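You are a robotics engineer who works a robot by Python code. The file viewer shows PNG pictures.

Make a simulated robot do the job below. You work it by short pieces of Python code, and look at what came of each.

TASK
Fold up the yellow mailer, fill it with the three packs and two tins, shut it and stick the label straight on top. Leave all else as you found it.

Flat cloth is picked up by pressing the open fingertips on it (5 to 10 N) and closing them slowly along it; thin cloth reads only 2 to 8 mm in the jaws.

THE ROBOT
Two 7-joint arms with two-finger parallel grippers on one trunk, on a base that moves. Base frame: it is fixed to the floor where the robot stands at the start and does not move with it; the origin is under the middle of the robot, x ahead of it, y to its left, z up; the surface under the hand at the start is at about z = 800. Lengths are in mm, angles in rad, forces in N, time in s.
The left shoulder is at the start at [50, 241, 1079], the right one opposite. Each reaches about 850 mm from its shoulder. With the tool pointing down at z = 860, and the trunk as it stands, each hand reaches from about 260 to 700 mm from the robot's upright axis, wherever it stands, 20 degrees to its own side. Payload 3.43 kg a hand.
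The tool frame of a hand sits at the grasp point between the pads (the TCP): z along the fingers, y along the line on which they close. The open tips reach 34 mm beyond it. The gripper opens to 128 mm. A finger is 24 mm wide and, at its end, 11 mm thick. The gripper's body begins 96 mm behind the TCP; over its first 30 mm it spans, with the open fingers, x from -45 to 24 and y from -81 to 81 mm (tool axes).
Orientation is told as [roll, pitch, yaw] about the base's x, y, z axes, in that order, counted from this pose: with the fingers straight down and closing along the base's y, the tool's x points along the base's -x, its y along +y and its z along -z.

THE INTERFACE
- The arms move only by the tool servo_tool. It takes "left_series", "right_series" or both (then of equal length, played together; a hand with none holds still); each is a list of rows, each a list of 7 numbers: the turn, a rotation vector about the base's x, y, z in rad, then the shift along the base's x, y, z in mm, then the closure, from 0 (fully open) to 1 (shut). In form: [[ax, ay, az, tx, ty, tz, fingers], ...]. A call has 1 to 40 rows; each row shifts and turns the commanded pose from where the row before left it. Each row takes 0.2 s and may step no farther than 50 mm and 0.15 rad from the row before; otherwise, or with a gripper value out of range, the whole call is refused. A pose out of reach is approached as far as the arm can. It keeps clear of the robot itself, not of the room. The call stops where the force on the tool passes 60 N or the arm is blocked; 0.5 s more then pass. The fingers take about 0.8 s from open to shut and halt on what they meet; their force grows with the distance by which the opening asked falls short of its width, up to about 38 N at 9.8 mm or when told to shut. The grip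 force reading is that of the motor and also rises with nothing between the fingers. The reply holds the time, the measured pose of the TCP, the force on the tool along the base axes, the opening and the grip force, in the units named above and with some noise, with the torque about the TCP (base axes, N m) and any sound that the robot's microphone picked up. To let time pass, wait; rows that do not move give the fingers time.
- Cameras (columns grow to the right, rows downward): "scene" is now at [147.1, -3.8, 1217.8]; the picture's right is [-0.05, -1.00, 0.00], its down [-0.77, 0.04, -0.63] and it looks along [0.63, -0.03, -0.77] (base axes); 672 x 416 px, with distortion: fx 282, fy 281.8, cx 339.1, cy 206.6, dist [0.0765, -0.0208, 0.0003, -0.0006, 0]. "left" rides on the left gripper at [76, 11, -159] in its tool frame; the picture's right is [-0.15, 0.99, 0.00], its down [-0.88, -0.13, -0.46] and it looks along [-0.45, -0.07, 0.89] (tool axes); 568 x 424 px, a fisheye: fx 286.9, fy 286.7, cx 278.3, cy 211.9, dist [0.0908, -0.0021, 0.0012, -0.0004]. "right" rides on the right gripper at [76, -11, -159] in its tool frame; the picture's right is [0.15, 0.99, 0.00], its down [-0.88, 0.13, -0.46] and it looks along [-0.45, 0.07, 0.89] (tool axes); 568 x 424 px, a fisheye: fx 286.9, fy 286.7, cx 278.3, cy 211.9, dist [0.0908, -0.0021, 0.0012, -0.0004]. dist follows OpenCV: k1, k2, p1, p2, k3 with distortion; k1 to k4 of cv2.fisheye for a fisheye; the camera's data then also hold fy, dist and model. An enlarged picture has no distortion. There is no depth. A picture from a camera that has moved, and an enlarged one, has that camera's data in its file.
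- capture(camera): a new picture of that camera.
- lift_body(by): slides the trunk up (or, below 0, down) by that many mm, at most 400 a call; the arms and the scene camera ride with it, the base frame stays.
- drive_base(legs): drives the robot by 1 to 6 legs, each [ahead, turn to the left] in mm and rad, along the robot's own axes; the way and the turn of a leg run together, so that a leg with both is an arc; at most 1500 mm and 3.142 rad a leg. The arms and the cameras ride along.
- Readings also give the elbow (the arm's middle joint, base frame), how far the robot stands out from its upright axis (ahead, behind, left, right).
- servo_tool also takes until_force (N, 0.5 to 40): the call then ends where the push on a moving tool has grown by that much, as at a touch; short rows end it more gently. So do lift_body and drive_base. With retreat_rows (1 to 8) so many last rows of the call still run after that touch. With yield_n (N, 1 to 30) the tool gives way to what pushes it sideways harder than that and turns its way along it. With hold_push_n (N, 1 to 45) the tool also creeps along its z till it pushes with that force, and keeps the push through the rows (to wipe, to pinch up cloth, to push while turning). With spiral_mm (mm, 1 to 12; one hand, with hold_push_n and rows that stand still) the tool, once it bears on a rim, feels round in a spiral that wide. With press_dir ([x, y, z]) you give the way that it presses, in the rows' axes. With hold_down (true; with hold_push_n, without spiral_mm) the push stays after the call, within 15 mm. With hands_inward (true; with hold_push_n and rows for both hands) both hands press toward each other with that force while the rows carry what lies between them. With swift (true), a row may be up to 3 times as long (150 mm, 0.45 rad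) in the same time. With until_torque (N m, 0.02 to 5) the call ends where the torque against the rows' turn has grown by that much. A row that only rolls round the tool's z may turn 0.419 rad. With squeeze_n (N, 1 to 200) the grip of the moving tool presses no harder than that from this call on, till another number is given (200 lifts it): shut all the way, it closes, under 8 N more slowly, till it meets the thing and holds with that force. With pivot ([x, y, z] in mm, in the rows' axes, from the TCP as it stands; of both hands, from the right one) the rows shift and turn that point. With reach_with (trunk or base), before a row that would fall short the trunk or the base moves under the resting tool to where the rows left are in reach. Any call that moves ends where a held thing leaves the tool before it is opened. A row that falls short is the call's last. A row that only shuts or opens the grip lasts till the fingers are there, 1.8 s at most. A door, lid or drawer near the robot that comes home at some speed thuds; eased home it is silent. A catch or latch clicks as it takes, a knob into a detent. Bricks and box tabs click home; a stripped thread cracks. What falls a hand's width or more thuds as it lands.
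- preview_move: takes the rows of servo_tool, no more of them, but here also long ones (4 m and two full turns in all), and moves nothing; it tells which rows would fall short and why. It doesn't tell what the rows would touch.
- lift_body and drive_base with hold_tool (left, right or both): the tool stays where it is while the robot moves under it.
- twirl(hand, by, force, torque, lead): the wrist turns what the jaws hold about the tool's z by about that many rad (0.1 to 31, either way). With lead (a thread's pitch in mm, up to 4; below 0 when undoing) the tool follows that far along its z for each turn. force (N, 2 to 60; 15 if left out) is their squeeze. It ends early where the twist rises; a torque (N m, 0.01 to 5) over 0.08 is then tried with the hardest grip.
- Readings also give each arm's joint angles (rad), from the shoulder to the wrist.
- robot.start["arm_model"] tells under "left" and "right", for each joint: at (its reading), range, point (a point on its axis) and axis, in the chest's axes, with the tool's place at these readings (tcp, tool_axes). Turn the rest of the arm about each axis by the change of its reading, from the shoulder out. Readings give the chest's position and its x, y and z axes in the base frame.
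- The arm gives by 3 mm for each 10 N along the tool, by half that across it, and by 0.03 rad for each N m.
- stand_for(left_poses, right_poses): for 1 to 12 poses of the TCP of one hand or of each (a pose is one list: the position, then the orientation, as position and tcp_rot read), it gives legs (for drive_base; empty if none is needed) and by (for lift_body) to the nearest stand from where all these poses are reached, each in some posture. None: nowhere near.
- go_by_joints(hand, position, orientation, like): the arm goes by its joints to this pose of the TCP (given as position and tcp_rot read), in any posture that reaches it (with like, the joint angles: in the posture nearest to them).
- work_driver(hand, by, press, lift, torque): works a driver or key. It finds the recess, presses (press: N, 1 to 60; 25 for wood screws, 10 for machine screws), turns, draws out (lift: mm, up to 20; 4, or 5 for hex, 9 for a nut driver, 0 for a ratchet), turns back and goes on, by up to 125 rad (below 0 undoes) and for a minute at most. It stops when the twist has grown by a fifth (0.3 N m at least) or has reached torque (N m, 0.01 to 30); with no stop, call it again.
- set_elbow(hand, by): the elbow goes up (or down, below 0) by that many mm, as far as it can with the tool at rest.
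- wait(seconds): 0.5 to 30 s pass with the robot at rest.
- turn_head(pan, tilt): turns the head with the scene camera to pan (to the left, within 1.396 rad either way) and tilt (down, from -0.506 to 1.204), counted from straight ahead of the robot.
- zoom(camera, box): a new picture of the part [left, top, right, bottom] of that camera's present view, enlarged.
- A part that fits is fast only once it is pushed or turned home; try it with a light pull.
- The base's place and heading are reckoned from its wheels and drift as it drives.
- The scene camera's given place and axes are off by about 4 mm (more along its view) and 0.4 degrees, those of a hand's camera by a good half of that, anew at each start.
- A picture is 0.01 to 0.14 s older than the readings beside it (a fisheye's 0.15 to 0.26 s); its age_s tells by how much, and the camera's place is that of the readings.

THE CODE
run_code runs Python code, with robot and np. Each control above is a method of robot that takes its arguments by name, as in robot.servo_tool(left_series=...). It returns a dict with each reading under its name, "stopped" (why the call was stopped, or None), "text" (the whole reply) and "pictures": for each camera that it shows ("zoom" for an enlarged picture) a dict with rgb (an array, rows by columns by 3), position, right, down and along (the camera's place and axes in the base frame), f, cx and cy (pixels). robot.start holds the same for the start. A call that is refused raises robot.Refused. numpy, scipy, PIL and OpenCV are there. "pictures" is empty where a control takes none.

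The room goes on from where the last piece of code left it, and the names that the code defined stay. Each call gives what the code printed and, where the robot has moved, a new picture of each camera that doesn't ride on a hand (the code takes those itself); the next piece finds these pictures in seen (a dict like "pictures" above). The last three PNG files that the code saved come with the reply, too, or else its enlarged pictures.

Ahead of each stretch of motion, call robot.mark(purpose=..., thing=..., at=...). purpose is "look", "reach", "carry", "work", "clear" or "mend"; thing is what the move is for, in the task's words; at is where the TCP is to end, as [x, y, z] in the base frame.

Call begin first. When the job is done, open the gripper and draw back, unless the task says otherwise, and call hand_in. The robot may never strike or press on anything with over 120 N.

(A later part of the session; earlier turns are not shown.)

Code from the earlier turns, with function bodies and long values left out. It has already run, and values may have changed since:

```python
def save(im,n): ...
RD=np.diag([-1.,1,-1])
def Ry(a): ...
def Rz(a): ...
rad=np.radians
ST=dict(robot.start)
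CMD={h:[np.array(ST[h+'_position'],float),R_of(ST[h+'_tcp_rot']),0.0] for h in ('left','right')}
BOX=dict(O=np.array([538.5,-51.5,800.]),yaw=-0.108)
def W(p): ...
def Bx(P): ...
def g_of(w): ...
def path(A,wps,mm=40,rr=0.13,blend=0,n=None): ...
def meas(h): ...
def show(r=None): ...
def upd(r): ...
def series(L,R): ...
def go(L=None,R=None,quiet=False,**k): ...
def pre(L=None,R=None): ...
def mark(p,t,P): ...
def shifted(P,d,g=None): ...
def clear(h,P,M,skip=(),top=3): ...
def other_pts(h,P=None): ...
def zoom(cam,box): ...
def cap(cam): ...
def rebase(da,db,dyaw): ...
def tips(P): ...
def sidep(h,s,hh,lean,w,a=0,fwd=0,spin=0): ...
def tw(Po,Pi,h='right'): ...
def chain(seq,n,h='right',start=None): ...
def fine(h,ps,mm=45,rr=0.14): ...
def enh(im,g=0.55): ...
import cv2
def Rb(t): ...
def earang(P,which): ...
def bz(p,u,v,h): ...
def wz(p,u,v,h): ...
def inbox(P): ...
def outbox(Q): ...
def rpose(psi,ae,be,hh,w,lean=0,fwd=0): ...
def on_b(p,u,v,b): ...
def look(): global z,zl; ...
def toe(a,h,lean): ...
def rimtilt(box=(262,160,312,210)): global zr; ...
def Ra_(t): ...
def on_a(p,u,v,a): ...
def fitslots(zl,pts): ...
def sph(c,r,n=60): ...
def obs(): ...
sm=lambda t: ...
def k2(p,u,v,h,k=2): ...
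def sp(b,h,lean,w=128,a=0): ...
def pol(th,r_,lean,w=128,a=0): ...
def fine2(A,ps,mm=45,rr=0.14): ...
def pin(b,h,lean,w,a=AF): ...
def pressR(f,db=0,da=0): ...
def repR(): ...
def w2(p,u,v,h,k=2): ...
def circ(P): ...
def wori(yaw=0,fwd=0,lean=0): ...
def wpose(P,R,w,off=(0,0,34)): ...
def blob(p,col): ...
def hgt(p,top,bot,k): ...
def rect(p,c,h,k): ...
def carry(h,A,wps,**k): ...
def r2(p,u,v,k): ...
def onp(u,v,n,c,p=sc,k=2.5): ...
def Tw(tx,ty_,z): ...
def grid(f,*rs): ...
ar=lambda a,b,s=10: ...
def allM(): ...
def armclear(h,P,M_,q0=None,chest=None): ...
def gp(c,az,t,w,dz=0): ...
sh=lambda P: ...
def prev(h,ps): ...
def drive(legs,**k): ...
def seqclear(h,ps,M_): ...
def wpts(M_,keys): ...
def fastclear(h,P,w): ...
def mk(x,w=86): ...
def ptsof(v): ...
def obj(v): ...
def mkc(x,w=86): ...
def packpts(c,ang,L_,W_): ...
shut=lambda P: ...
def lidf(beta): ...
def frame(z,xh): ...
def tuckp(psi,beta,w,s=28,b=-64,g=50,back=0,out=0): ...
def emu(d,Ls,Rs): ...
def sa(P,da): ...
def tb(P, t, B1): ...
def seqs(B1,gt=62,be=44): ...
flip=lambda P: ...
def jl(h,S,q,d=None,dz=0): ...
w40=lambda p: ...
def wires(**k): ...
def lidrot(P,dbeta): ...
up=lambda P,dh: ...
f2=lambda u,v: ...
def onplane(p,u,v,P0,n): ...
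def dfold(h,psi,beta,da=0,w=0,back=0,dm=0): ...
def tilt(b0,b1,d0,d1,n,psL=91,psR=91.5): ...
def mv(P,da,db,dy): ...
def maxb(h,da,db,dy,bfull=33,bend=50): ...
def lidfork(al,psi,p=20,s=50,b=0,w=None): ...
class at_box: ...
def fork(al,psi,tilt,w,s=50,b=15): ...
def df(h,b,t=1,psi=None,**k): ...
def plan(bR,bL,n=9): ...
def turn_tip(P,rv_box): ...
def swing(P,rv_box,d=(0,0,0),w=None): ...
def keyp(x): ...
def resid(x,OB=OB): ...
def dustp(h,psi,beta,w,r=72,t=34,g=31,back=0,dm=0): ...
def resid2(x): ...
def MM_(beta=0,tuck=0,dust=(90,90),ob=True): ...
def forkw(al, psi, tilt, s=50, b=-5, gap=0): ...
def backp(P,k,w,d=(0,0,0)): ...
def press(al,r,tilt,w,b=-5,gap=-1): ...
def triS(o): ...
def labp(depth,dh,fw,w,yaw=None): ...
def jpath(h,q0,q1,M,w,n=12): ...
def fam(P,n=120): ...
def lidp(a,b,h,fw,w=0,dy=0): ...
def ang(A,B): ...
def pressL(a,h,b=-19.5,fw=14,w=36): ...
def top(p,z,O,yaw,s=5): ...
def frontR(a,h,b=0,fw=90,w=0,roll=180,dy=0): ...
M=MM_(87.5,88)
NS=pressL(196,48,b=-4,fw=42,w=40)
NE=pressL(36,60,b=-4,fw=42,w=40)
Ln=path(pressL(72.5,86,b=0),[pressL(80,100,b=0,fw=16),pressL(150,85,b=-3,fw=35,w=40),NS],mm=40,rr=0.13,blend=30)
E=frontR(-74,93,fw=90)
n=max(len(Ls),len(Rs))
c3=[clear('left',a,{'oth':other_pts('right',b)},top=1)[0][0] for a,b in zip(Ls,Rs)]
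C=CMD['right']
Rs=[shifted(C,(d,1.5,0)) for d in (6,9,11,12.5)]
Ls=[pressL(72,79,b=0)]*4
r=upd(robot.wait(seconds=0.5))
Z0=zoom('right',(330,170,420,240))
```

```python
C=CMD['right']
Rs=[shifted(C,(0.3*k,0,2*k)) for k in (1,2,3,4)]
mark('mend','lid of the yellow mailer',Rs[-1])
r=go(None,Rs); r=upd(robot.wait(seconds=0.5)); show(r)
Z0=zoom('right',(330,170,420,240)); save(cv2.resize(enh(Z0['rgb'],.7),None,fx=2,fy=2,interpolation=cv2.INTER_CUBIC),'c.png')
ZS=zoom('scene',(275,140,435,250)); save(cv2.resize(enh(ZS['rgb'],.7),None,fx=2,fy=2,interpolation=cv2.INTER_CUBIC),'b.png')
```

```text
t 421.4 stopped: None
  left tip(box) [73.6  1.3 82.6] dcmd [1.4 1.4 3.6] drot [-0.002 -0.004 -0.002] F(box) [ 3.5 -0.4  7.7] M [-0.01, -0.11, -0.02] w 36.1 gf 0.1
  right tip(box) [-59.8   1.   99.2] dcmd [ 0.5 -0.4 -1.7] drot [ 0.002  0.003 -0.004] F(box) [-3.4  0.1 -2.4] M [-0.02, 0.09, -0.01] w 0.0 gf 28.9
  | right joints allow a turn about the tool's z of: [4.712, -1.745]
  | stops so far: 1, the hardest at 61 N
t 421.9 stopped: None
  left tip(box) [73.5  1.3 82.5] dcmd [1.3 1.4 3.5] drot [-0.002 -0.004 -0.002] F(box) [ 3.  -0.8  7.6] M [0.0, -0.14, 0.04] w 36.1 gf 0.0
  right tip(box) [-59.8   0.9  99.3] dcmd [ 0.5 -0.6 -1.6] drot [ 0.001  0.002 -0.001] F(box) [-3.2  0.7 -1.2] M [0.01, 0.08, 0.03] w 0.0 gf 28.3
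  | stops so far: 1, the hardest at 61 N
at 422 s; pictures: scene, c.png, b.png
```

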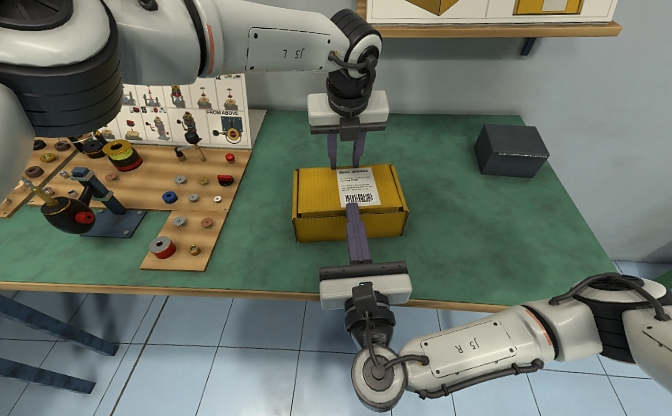

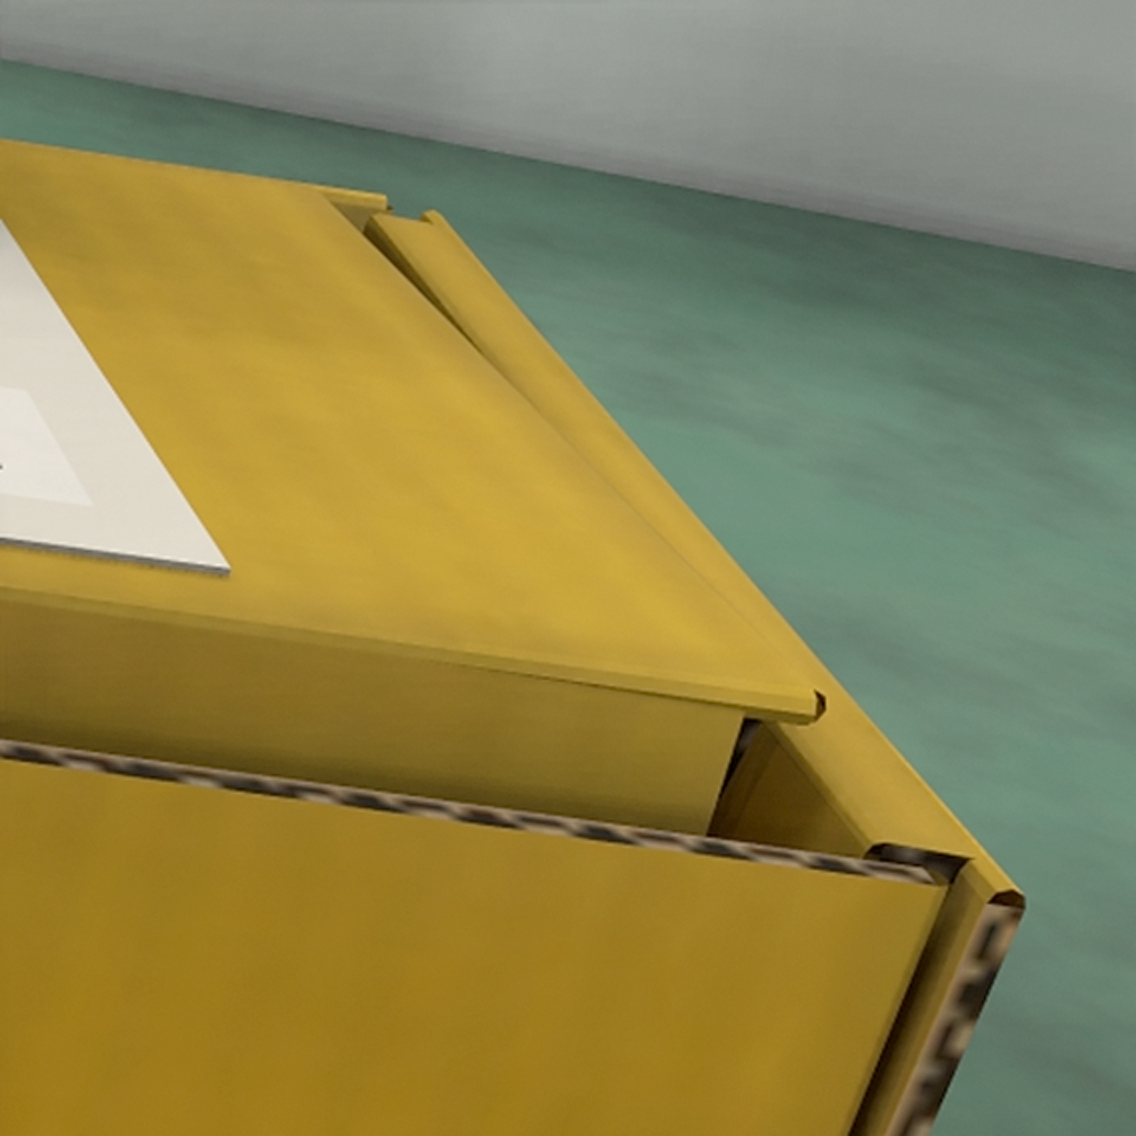

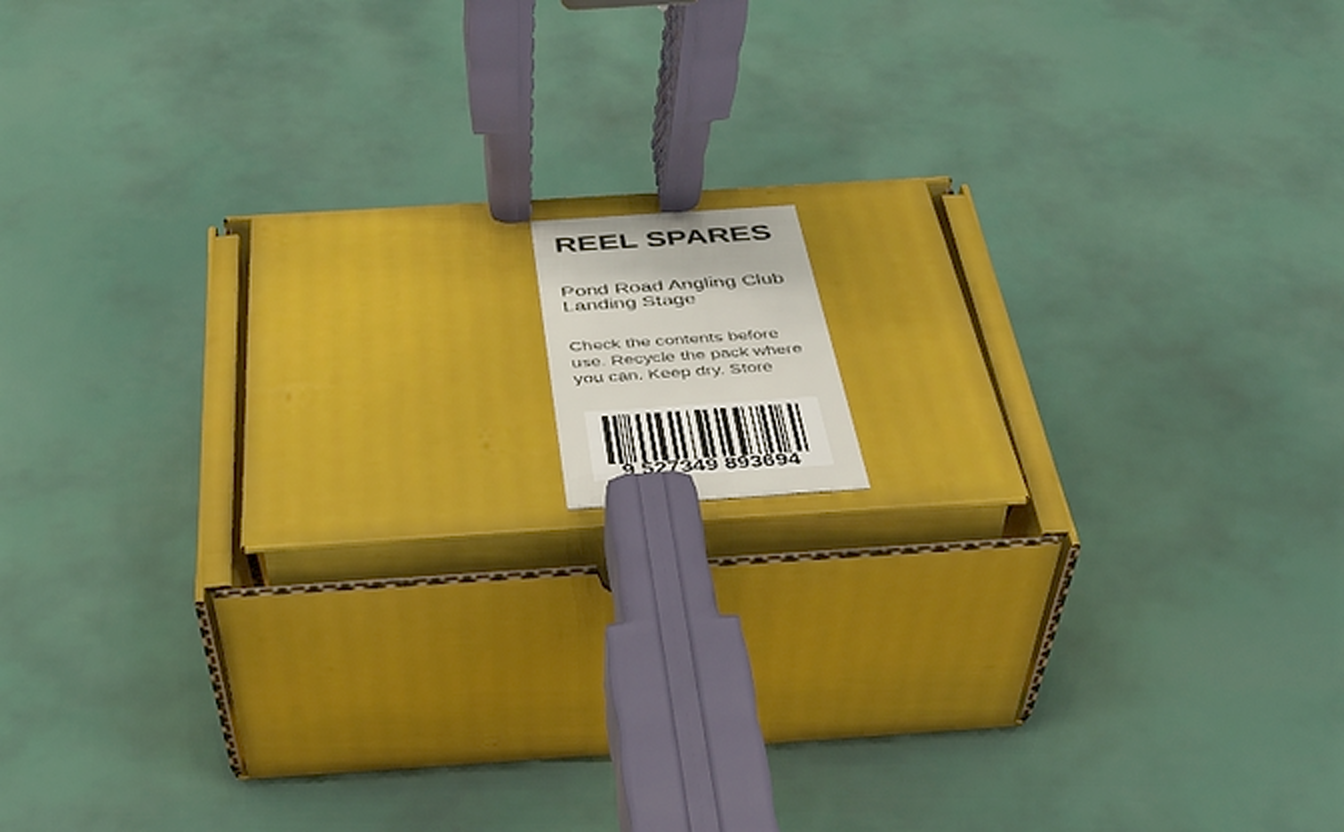

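```python
C=CMD['right']
RE=frontR(-60,128,b=-245,fw=86,w=128,roll=165,dy=0.2)
Rs=[shifted(C,(-8,0,0.5)),shifted(C,(-22,-6,4))]
Rs+=path(Rs[-1],[frontR(-88,116,b=-120,fw=88,w=0,roll=175,dy=0.08),RE],mm=42,rr=0.14,blend=30)
NS=pressL(200,46,b=-6,fw=42,w=40)
C=CMD['left']
Ls=[C,C,pressL(73,88,b=0)]+path(pressL(73,88,b=0),[pressL(84,100,b=0,fw=16),pressL(150,82,b=-4,fw=35,w=40),NS],mm=40,rr=0.13,blend=30)
n=max(len(Ls),len(Rs)); Ls+=[Ls[-1]]*(n-len(Ls)); Rs+=[Rs[-1]]*(n-len(Rs))
M=MM_(86.5,89)
c1=[clear('left',P,M,top=1)[0] for P in Ls[3:]]; c2=[clear('right',P,M,top=1)[0] for P in Rs[1:]]; print(c1,c2)
r=pre(Ls,Rs)
if 'every row' in r['text'] and min(c[0] for c in c1+c2)>8:
    mark('mend','yellow mailer',NS)
    r=go(Ls,Rs); r=upd(robot.wait(seconds=0.5)); show(r)
    ZS=zoom('scene',(275,140,435,250)); save(cv2.resize(enh(ZS['rgb'],.7),None,fx=2,fy=2,interpolation=cv2.INTER_CUBIC),'b.png')
    save(cv2.resize(cap('right')['rgb'],None,fx=2,fy=2,interpolation=cv2.INTER_CUBIC),'c.png')
```

```text
[(22, 'b', 'tip+'), (39, 'b', 'tip+'), (53, 'lid', 'tip+'), (52, 'shelf', 'cam'), (37, 'lid', 'plug'), (37, 'lid', 'plug')] [(20, 'f', 'tip+'), (23, 'f', 'tip+'), (27, 'f', 'tip+'), (31, 'o-1', 'tip-'), (39, 'o-1', 'tip-'), (51, 'o-1', 'tip-'), (66, 'o-1', 'tip-'), (84, 'i-1', 'tip-')]
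every row is in reach
t 425.2 stopped: None
  left tip(box) [196.7  -5.4  44.3] dcmd [-3.1  0.5 -1.5] drot [0.004 0.011 0.   ] F(box) [0.  0.4 0.8] M [0.01, 0.02, 0.01] w 39.2 gf 0.1
  right tip(box) [ -56.5 -245.2  126.1] dcmd [ 3.6 -0.3 -1.9] drot [0.003 0.001 0.002] F(box) [-0.1  0.1  1.1] M [0.01, 0.01, 0.01] w 128.1 gf 0.1
  | left joints allow a turn about the tool's z of: [4.189, -1.745]
  | right joints allow a turn about the tool's z of: [3.491, -2.443]
  | stops so far: 1, the hardest at 61 N
t 425.7 stopped: None
  left tip(box) [196.9  -5.2  44.5] dcmd [-2.8  0.7 -1.3] drot [0.003 0.011 0.001] F(box) [-0.2  0.4  0.6] M [-0.03, -0.03, 0.01] w 39.2 gf 0.1
  right tip(box) [ -56.4 -245.2  126.1] dcmd [ 3.6 -0.2 -1.9] drot [0.003 0.002 0.   ] F(box) [-0.3  0.6 -0.1] M [0.02, -0.02, -0.01] w 128.1 gf 0.0
  | stops so far: 1, the hardest at 61 N
at 426 s; pictures: scene, b.png, c.png
```

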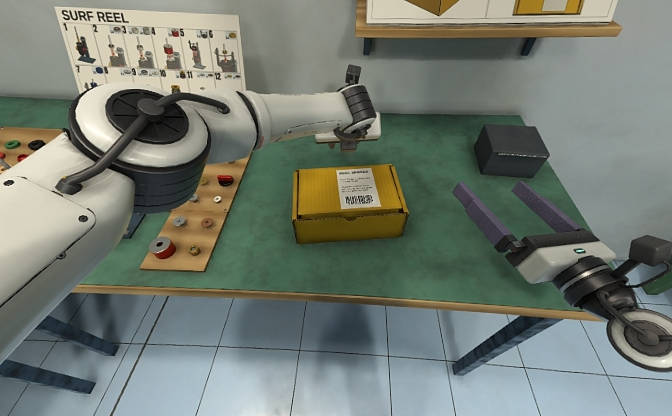

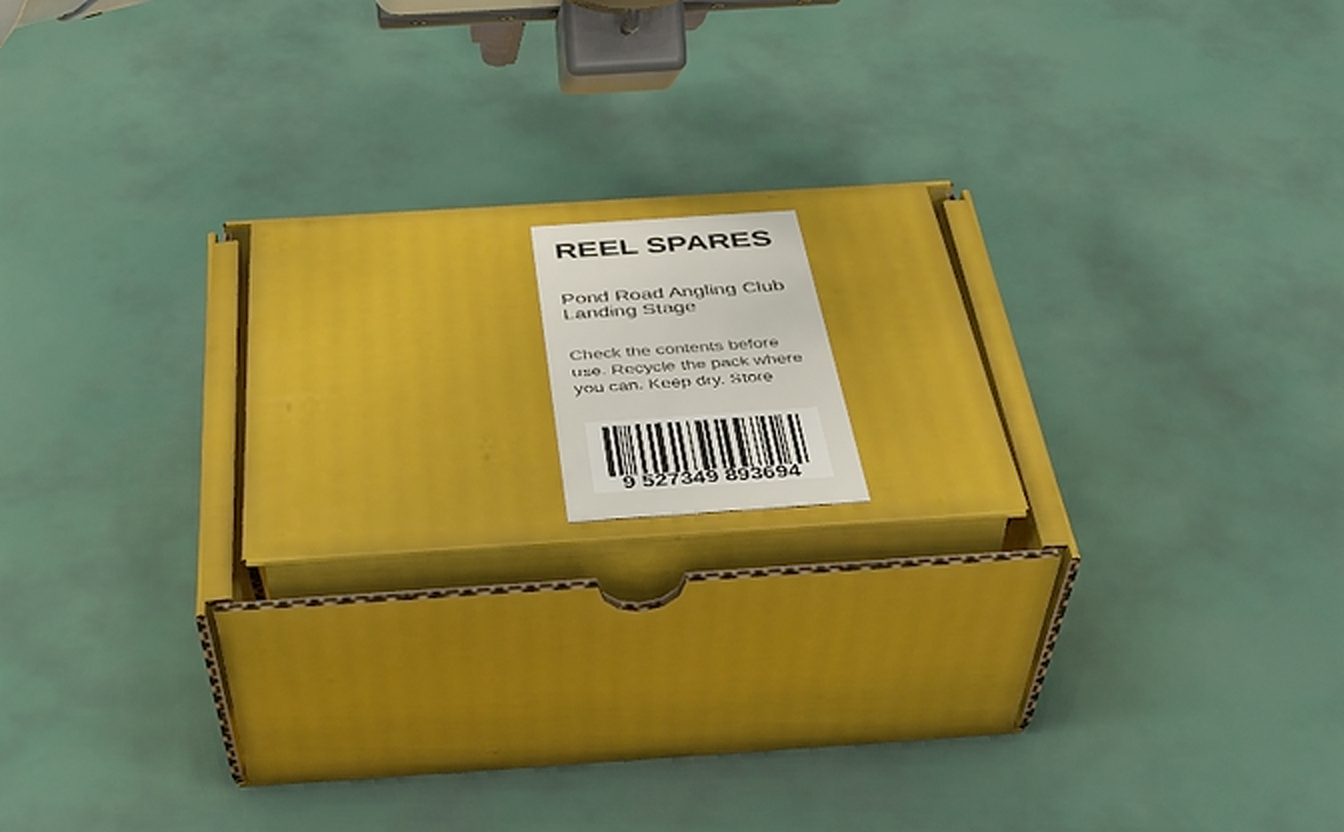

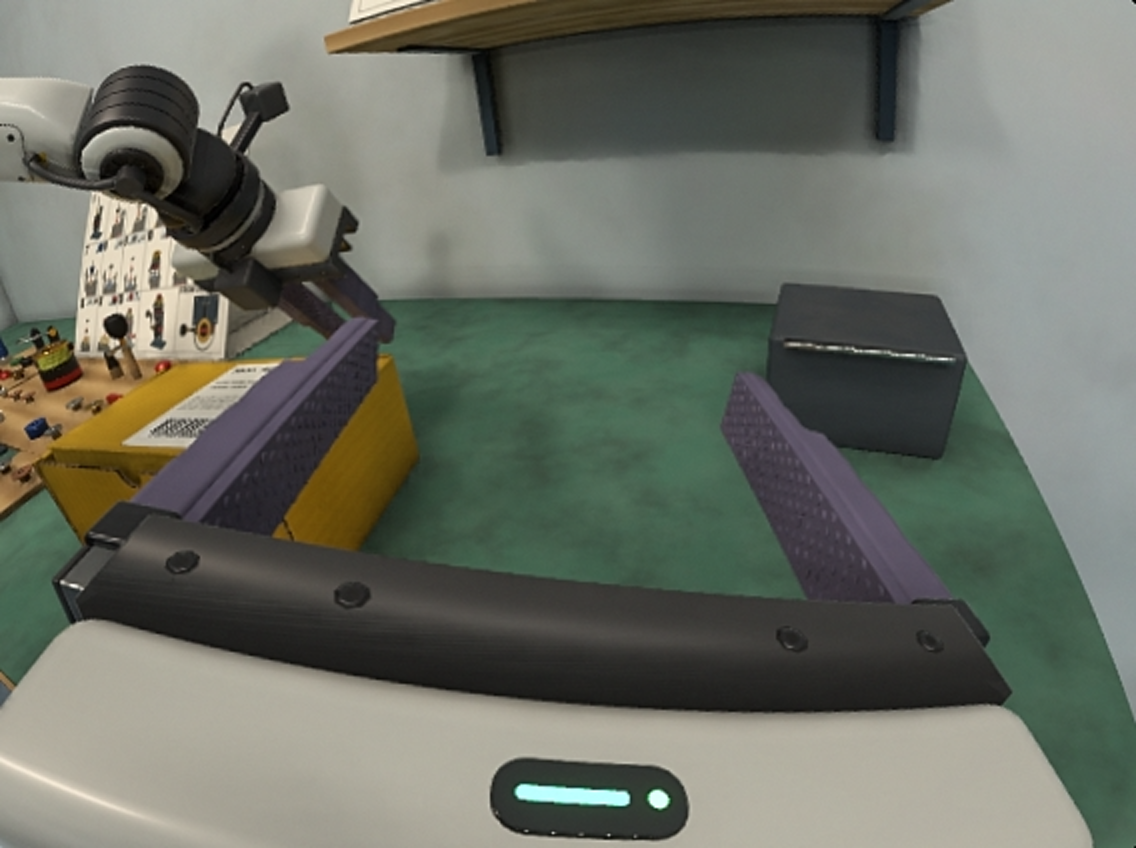

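```python
import inspect
print(BOX)
print(ST.keys())
p=robot.capture(camera='scene')
print(p['text'])
```

```text
{'O': array([616.92361975, -43.80138616, 800.        ]), 'yaw': np.float64(0.02117303352717989)}
dict_keys(['stopped', 'text', 'time', 'left_position', 'left_tcp_rot', 'left_force', 'left_moment', 'left_width', 'left_gripper_force', 'left_joint angles', 'left_elbow', 'right_position', 'right_tcp_rot', 'right_force', 'right_moment', 'right_width', 'right_gripper_force', 'right_joint angles', 'right_elbow', 'trunk travel left (down, up)', 'robot x, y, heading', 'stands out', 'chest position', 'chest axes', 'head pan, tilt', 'pictures', 'arm_model', "left joints allow a turn about the tool's z of", "right joints allow a turn about the tool's z of", 'stopped in row 6 (left hand)', 'left_mean force', 'left_still pressing with', 'right_mean force', 'stopped in row 5 (right hand)', 'stopped in row 8 (right hand)', 'right hand out of reach, approached as far as the arm can', 'left hand out of reach, approached as far as the arm can', 'stopped in row 5 (left hand)', 'stopped in row 7 (right hand)', 'stopped in row 3 (right hand)', 'stopped in row 4 (right hand)', 'stopped in row 10 (right hand)', 'heard', 'stopped in row 4 (left hand)', 'stops so far', 'stopped in row 6 (right hand)'])
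taken
at 426 s; pictures: none, as the robot has not moved
```

```python
s=cap('scene'); l=cap('left'); r_=cap('right')
from PIL import Image
Image.fromarray(cv2.resize(s['rgb'],None,fx=2,fy=2,interpolation=cv2.INTER_CUBIC)).save('a.png')
Image.fromarray(cv2.resize(l['rgb'],None,fx=2,fy=2,interpolation=cv2.INTER_CUBIC)).save('b.png')
Image.fromarray(cv2.resize(r_['rgb'],None,fx=2,fy=2,interpolation=cv2.INTER_CUBIC)).save('c.png')
print(tips(meas('left')), tips(meas('right')), ST['left_position'], ST['left_joint angles'], ST['left_force'])
```

```text
[[197.0, 15.0, 45.0], [197.0, -25.0, 44.0]] [[-68.0, -184.0, 143.0], [-45.0, -306.0, 109.0]] [791.4, -45.4, 870.0] [1.55, -0.246, -2.142, 0.654, -1.847, 0.845, 1.244] [-0.2, 0.4, 0.6]
at 426 s; pictures: a.png, b.png, c.png
```

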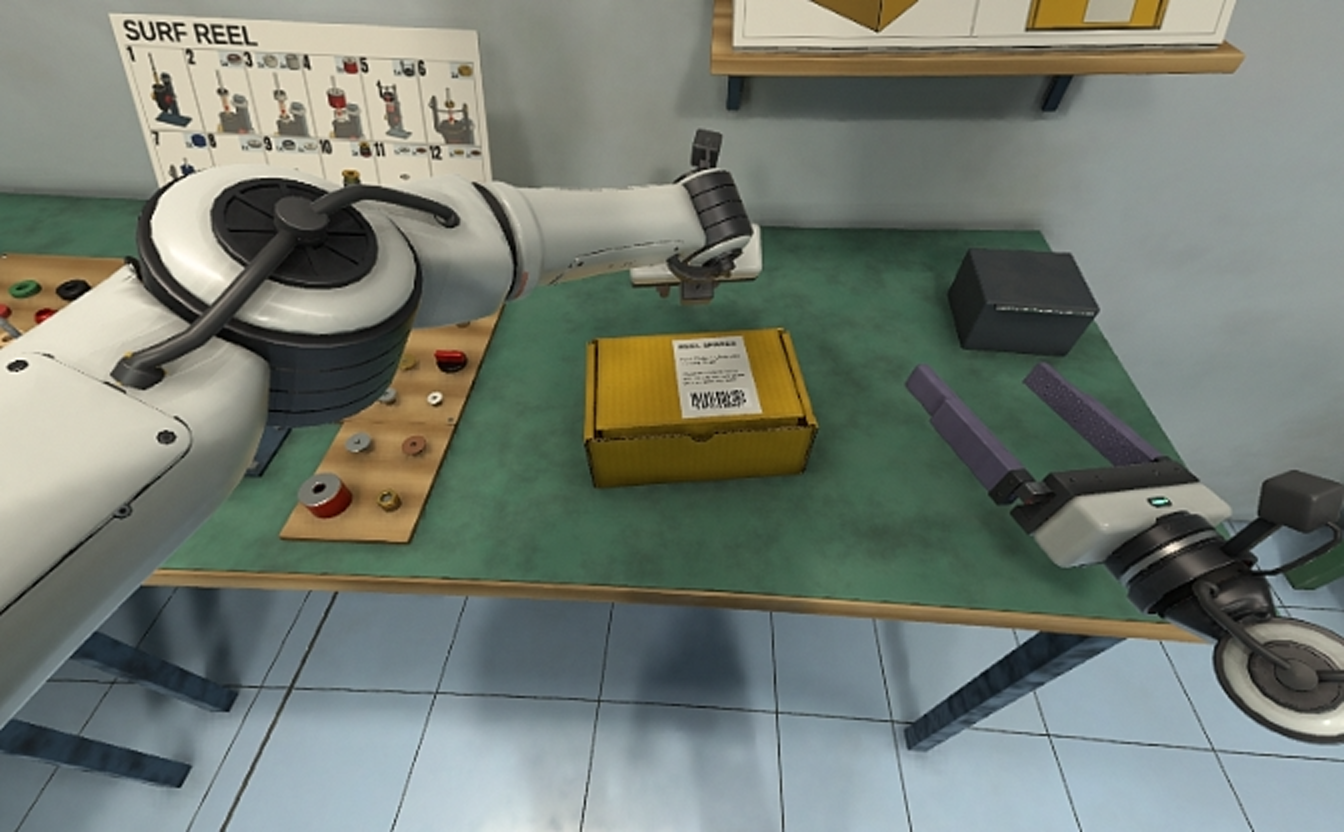

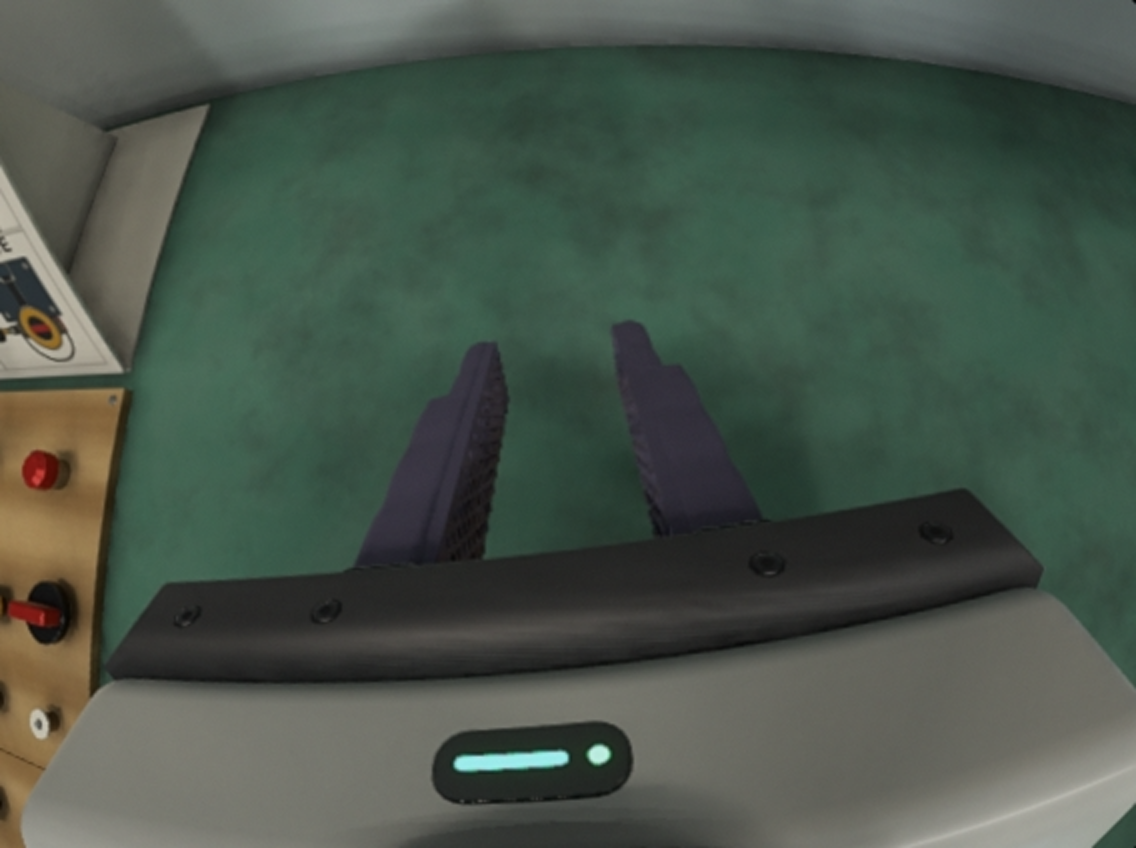

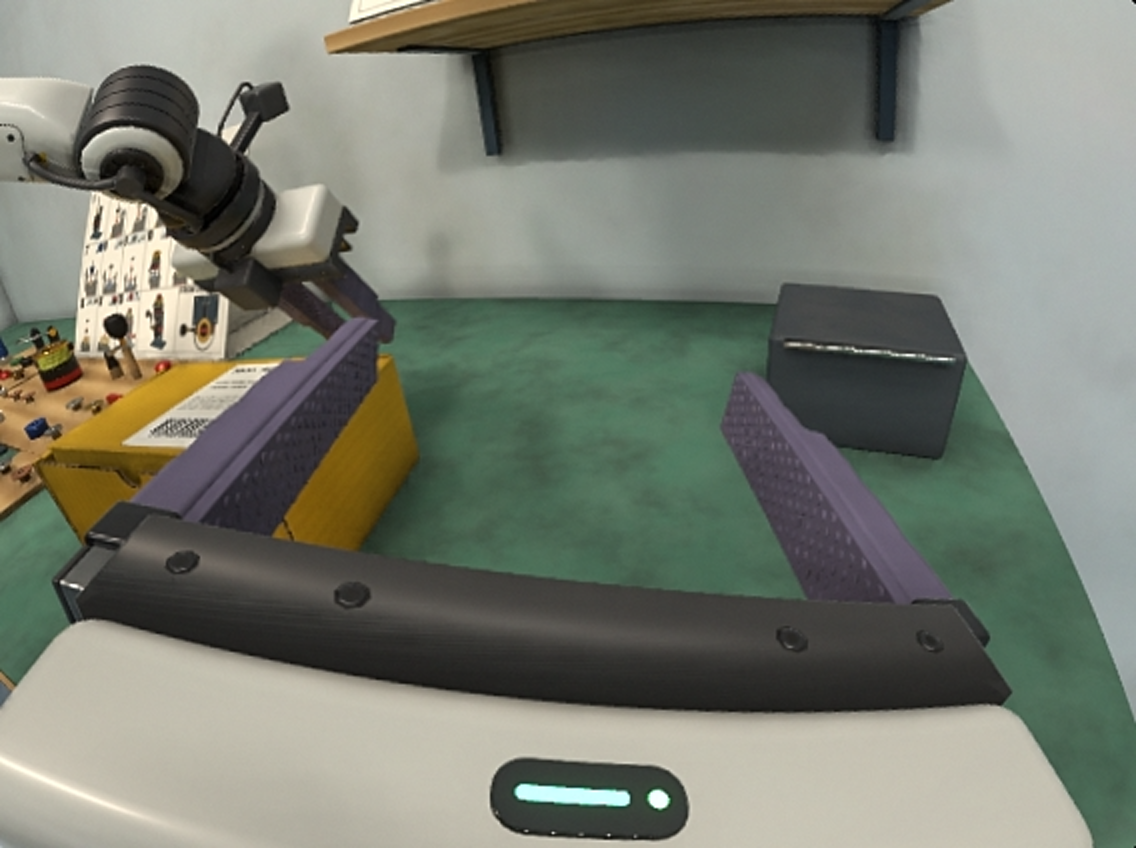

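```python
ps=[pressL(105,52,b=-6,fw=42,w=40),pressL(35,61,b=-6,fw=42,w=40),pressL(27,62,b=-6,fw=42,w=40)]
print(CMD['left'][0], meas('left')[0])
print(np.round(series(ps,None)['left_series'],3))
print(robot.preview_move(**series(ps,None))['text'][:600])
mark('mend','yellow mailer',ps[-1])
r=go(ps,swift=True)
print(tips(meas('left')))
z=zoom('scene',[260,140,450,320]); save(enh(z['rgb'],0.8),'a.png')
r_=cap('right'); save(cv2.resize(enh(r_['rgb'],0.8),None,fx=2,fy=2,interpolation=cv2.INTER_CUBIC),'b.png')
```

```text
[794.26047907 -46.04741086 871.26692407] [791.4 -45.4 870. ]
[[  0.      0.      0.    -94.979  -2.011   6.      0.688]
 [  0.      0.      0.    -69.984  -1.482   9.      0.688]
 [  0.      0.      0.     -7.998  -0.169   1.      0.688]]
every row is in reach
t 427.0 stopped: None
  left tip(box) [22.  -2.9 63.3] dcmd [-4.8  3.1  1.4] drot [-0.     0.007 -0.003] F(box) [ 0.7 -0.4  1.3] M [0.05, 0.0, 0.0] w 39.1 gf 0.1
  right tip(box) [ -56.9 -245.8  125.6] dcmd [ 3.1 -0.9 -2.4] drot [ 0.    -0.     0.003] F(box) [ 0.5 -0.3 -0.3] M [-0.01, -0.01, -0.02] w 128.1 gf 0.1
  | left joints allow a turn about the tool's z of: [2.269, -1.571]
  | stops so far: 1, the hardest at 61 N
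[[22.0, 17.0, 63.0], [22.0, -23.0, 63.0]]
at 427 s; pictures: scene, a.png, b.png
```

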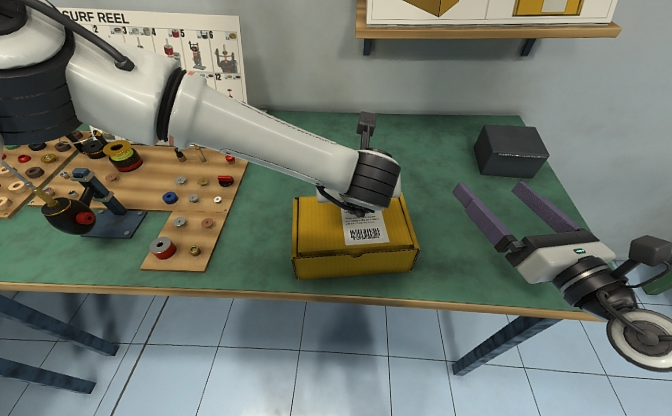

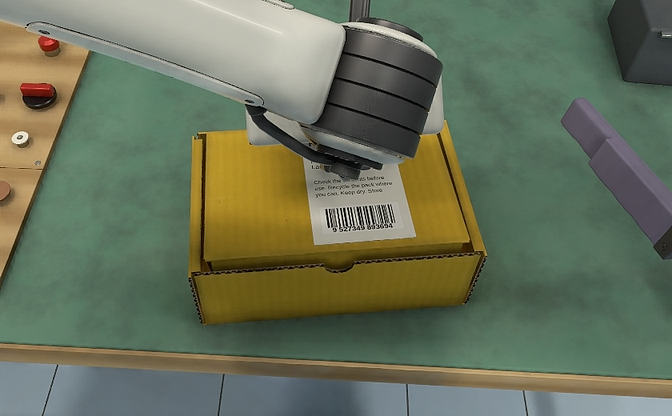

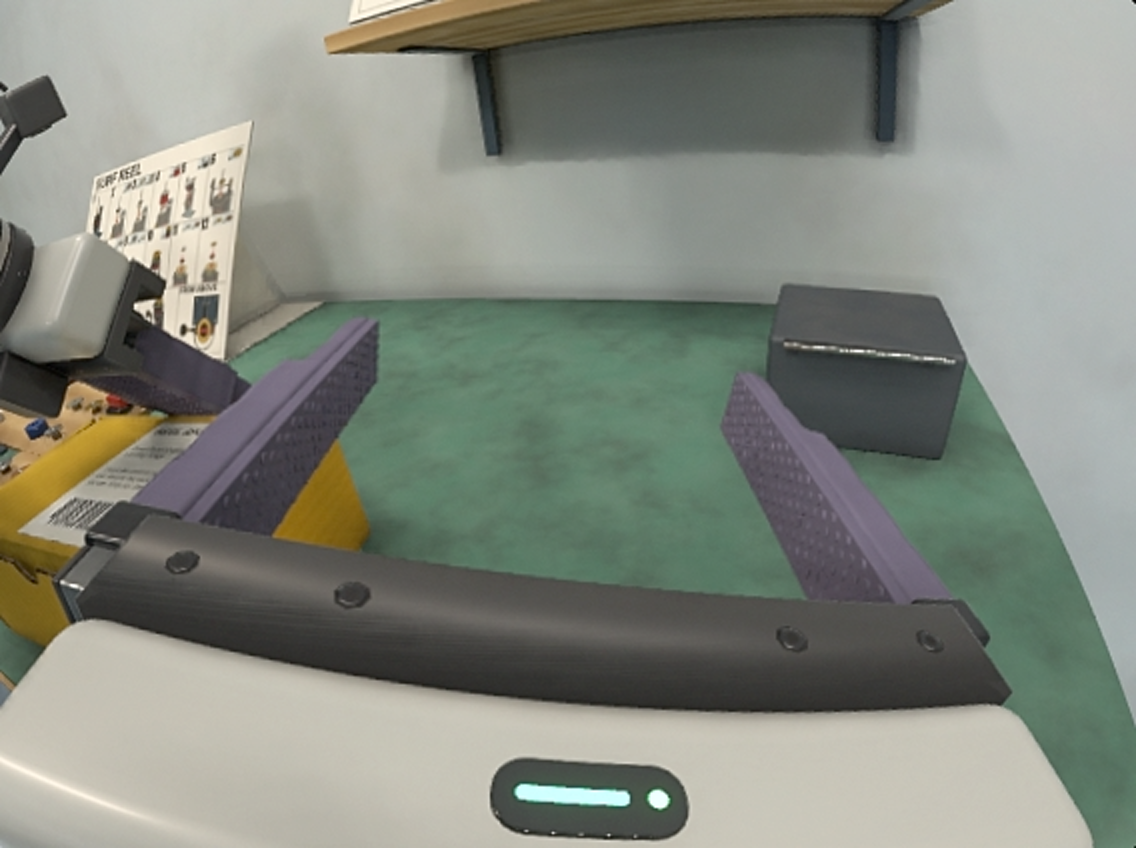

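```python
z=zoom('scene',[280,185,430,290]); 
im=cv2.resize(enh(z['rgb'],0.75),None,fx=2,fy=2,interpolation=cv2.INTER_CUBIC); save(im,'a.png')
print(z['rgb'].shape)
```

```text
(416, 672, 3)
at 427 s; pictures: a.png
```

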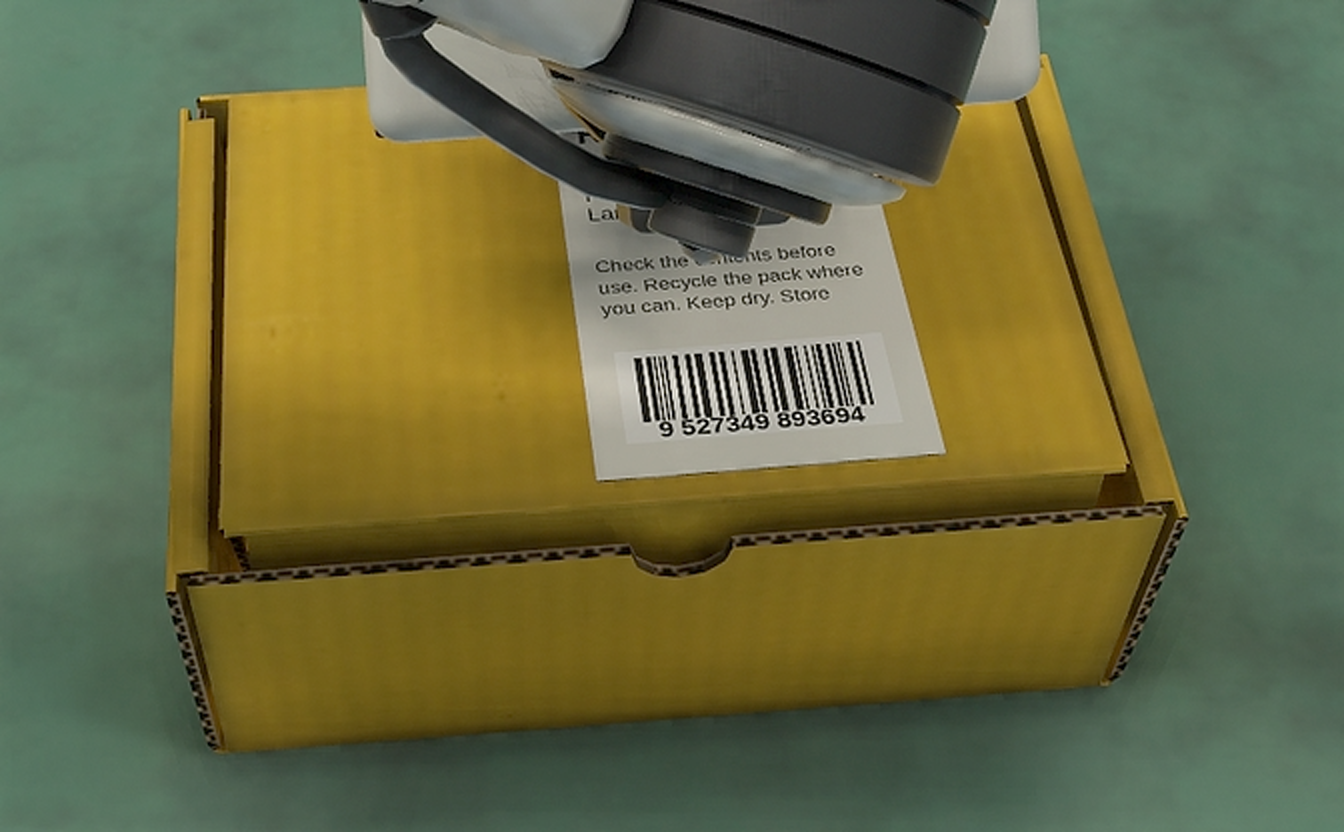

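```python
pts={'FL top':(167,591,80),'FR top':(1188,517,80),'BL top':(181,109,80),'BR top':(1046,55,80),'FL bot':(218,752,0),'FR bot':(1108,685,0),'fw L':(186,586,79),'fw R':(1165,514,79),'lid L':(220,530,87.5),'lid R':(1128,464,87.5),'back L':(198,98,80)}
for k,(u,v,h) in pts.items(): print(k,k2(z,u,v,h))
```

```text
FL top [-150.6  110.6   80. ]
FR top [-149.7 -107.3   80. ]
BL top [-16.4 111.1  80. ]
BR top [ -15.2 -106.2   80. ]
FL bot [-149.6  109.     0. ]
FR bot [-148.9 -105.7    0. ]
fw L [-149.1  106.8   79. ]
fw R [-148.  -102.9   79. ]
lid L [-141.2   98.9   87.5]
lid R [-140.1  -95.    87.5]
back L [-13.1 107.   80. ]
at 427 s; pictures: none, as the robot has not moved
```

```python
rebase(-79,2,0.004)
print(BOX, tips(meas('left')))
CMD['left']=meas('left'); CMD['left'][2]=g_of(40)
ps=path(CMD['left'],[pressL(104,100,b=-8,fw=40,w=40),pressL(40,116,b=-14,fw=27,w=38),pressL(-25,108,b=-20,fw=14,w=36),pressL(-25,99,b=-20,fw=14,w=36)],35,0.12)
for P in ps: print(tips(P), Bx(P[0]+P[1]@np.array([-12,0,34])).round(), Bx(P[0]+P[1]@np.array([-45,0,-96])).round())
print(robot.preview_move(**series(ps,None))['text'][:600])
```

```text
{'O': array([537.89898393, -43.47437912, 800.        ]), 'yaw': np.float64(0.02517303352717989)} [[101.0, 15.0, 63.0], [101.0, -25.0, 63.0]]
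[[103.0, 13.0, 92.0], [103.0, -27.0, 92.0]] [94. -7. 85.] [-15.  -7. 162.]
[[83.0, 10.0, 105.0], [83.0, -30.0, 105.0]] [ 73. -10.  98.] [-30. -10. 185.]
[[54.0, 7.0, 112.0], [54.0, -32.0, 112.0]] [ 44. -13. 106.] [-50. -13. 203.]
[[25.0, 3.0, 114.0], [25.0, -34.0, 114.0]] [ 14. -15. 109.] [-69. -15. 215.]
[[-4.0, 0.0, 110.0], [-4.0, -36.0, 110.0]] [-16. -18. 107.] [-88. -18. 220.]
[[-25.0, -2.0, 99.0], [-25.0, -38.0, 99.0]] [-37. -20.  96.] [-100.  -20.  214.]
every row is in reach
at 427 s; pictures: scene
```

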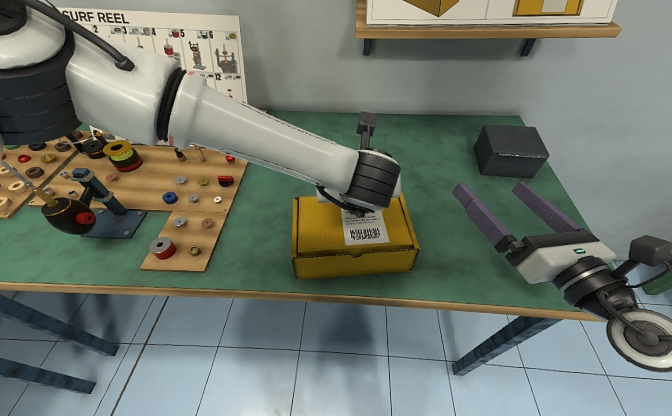

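```python
mark('mend','yellow mailer',pressL(-25,85,b=-20))
r=go(ps)
CMD['left']=meas('left'); CMD['left'][2]=g_of(36)
ps2=path(CMD['left'],[pressL(-25,93,b=-20)],4,0.1)+[pressL(-25,h,b=-20) for h in (91,89,87.5,86,84.5,83.5)]
r=go(ps2,until_force=12)
print(r['text'][:900])
z=zoom('scene',[280,185,430,290]); 
im=cv2.resize(enh(z['rgb'],0.75),None,fx=2,fy=2,interpolation=cv2.INTER_CUBIC); save(im,'a.png')
robot.wait(seconds=0.5)
l=cap('left'); save(cv2.resize(enh(l['rgb'],0.8),None,fx=2,fy=2,interpolation=cv2.INTER_CUBIC),'b.png')
r_=cap('right'); save(cv2.resize(enh(r_['rgb'],0.8),None,fx=2,fy=2,interpolation=cv2.INTER_CUBIC),'c.png')
```

```text
t 429.0 stopped: None
  left tip(box) [-23.8 -21.1  95.1] dcmd [ 1.2 -1.2 -3.9] drot [0.004 0.    0.   ] F(box) [-0.5  0.8  0.9] M [0.01, -0.03, 0.02] w 36.5 gf 0.1
  right tip(box) [  21.  -247.7  125.2] dcmd [ 3.  -0.8 -2.8] drot [0.002 0.    0.005] F(box) [ 0.   0.  -0.6] M [0.01, 0.0, 0.01] w 128.1 gf 0.0
  | left joints allow a turn about the tool's z of: [4.538, -1.222]
  | stops so far: 1, the hardest at 61 N
t 430.6 stopped: None
  left tip(box) [-23.3 -20.5  89.4] dcmd [ 1.7 -0.4  5.9] drot [-0.003 -0.001  0.001] F(box) [0.  0.3 9.7] M [0.22, 0.06, 0.03] w 36.7 gf 0.1
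  right tip(box) [  20.7 -247.8  125.4] dcmd [ 2.7 -0.8 -2.6] drot [ 0.002 -0.     0.002] F(box) [-0.9 -0.4  1. ] M [0.0, -0.01, 0.03] w 128.1 gf 0.1
  | left joints allow a turn about the tool's z of: [4.538, -1.396]
  | stops so far: 1, the hardest at 61 N
time: 430.6
left_position: [506.9, -64.7, 922.4]
left_tcp_rot: [0.003, 0.245, -3.115]
left_force: [0.0, 0.3, 9.7]
left_moment: [0.22, 0.06, 0.03]
left_width: 36.7
left_gripper_force: 0.1
left_joint angles: [1.806, 0.012, -1.836, 1.66, -1.604, 1.312, 1.684]
left_elbow: [434.6, 226.2, 1228.0]
right_position: [531.8, -298.2, 927.8]
right_tcp_rot: [-1.311, 1.298, 2.045]
right_force: [-0.9, -0.4, 1.0]
right_moment: [0.0, -0.01, 0.03]
right_width: 128.1
right_gripper_force: 0.1
right_joint angles: [0.869, 1.473, -1.773, 2.258, -1.164, -0.906, -0.579]
right_elbow: [160.8, -546.8, 1121.7]
left joints allow a turn about the tool's z of: [4.538, -1.396]
trunk travel left (down, up): [-331.0, 70.0]
robot x, y, heading: [82.2, -0.6, -0.005]
stands out: [501.0, 280.0, 296.0, 611.0]
chest position: [81.9, 2.0, 1161.9]
chest axes: [[1.0, -0.0078, 0.0006], [0.0078, 1.0, -0.0001], [-0.0006, 0.0001, 1.0]]
at 431 s; pictures: scene, a.png, b.png, c.png
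```

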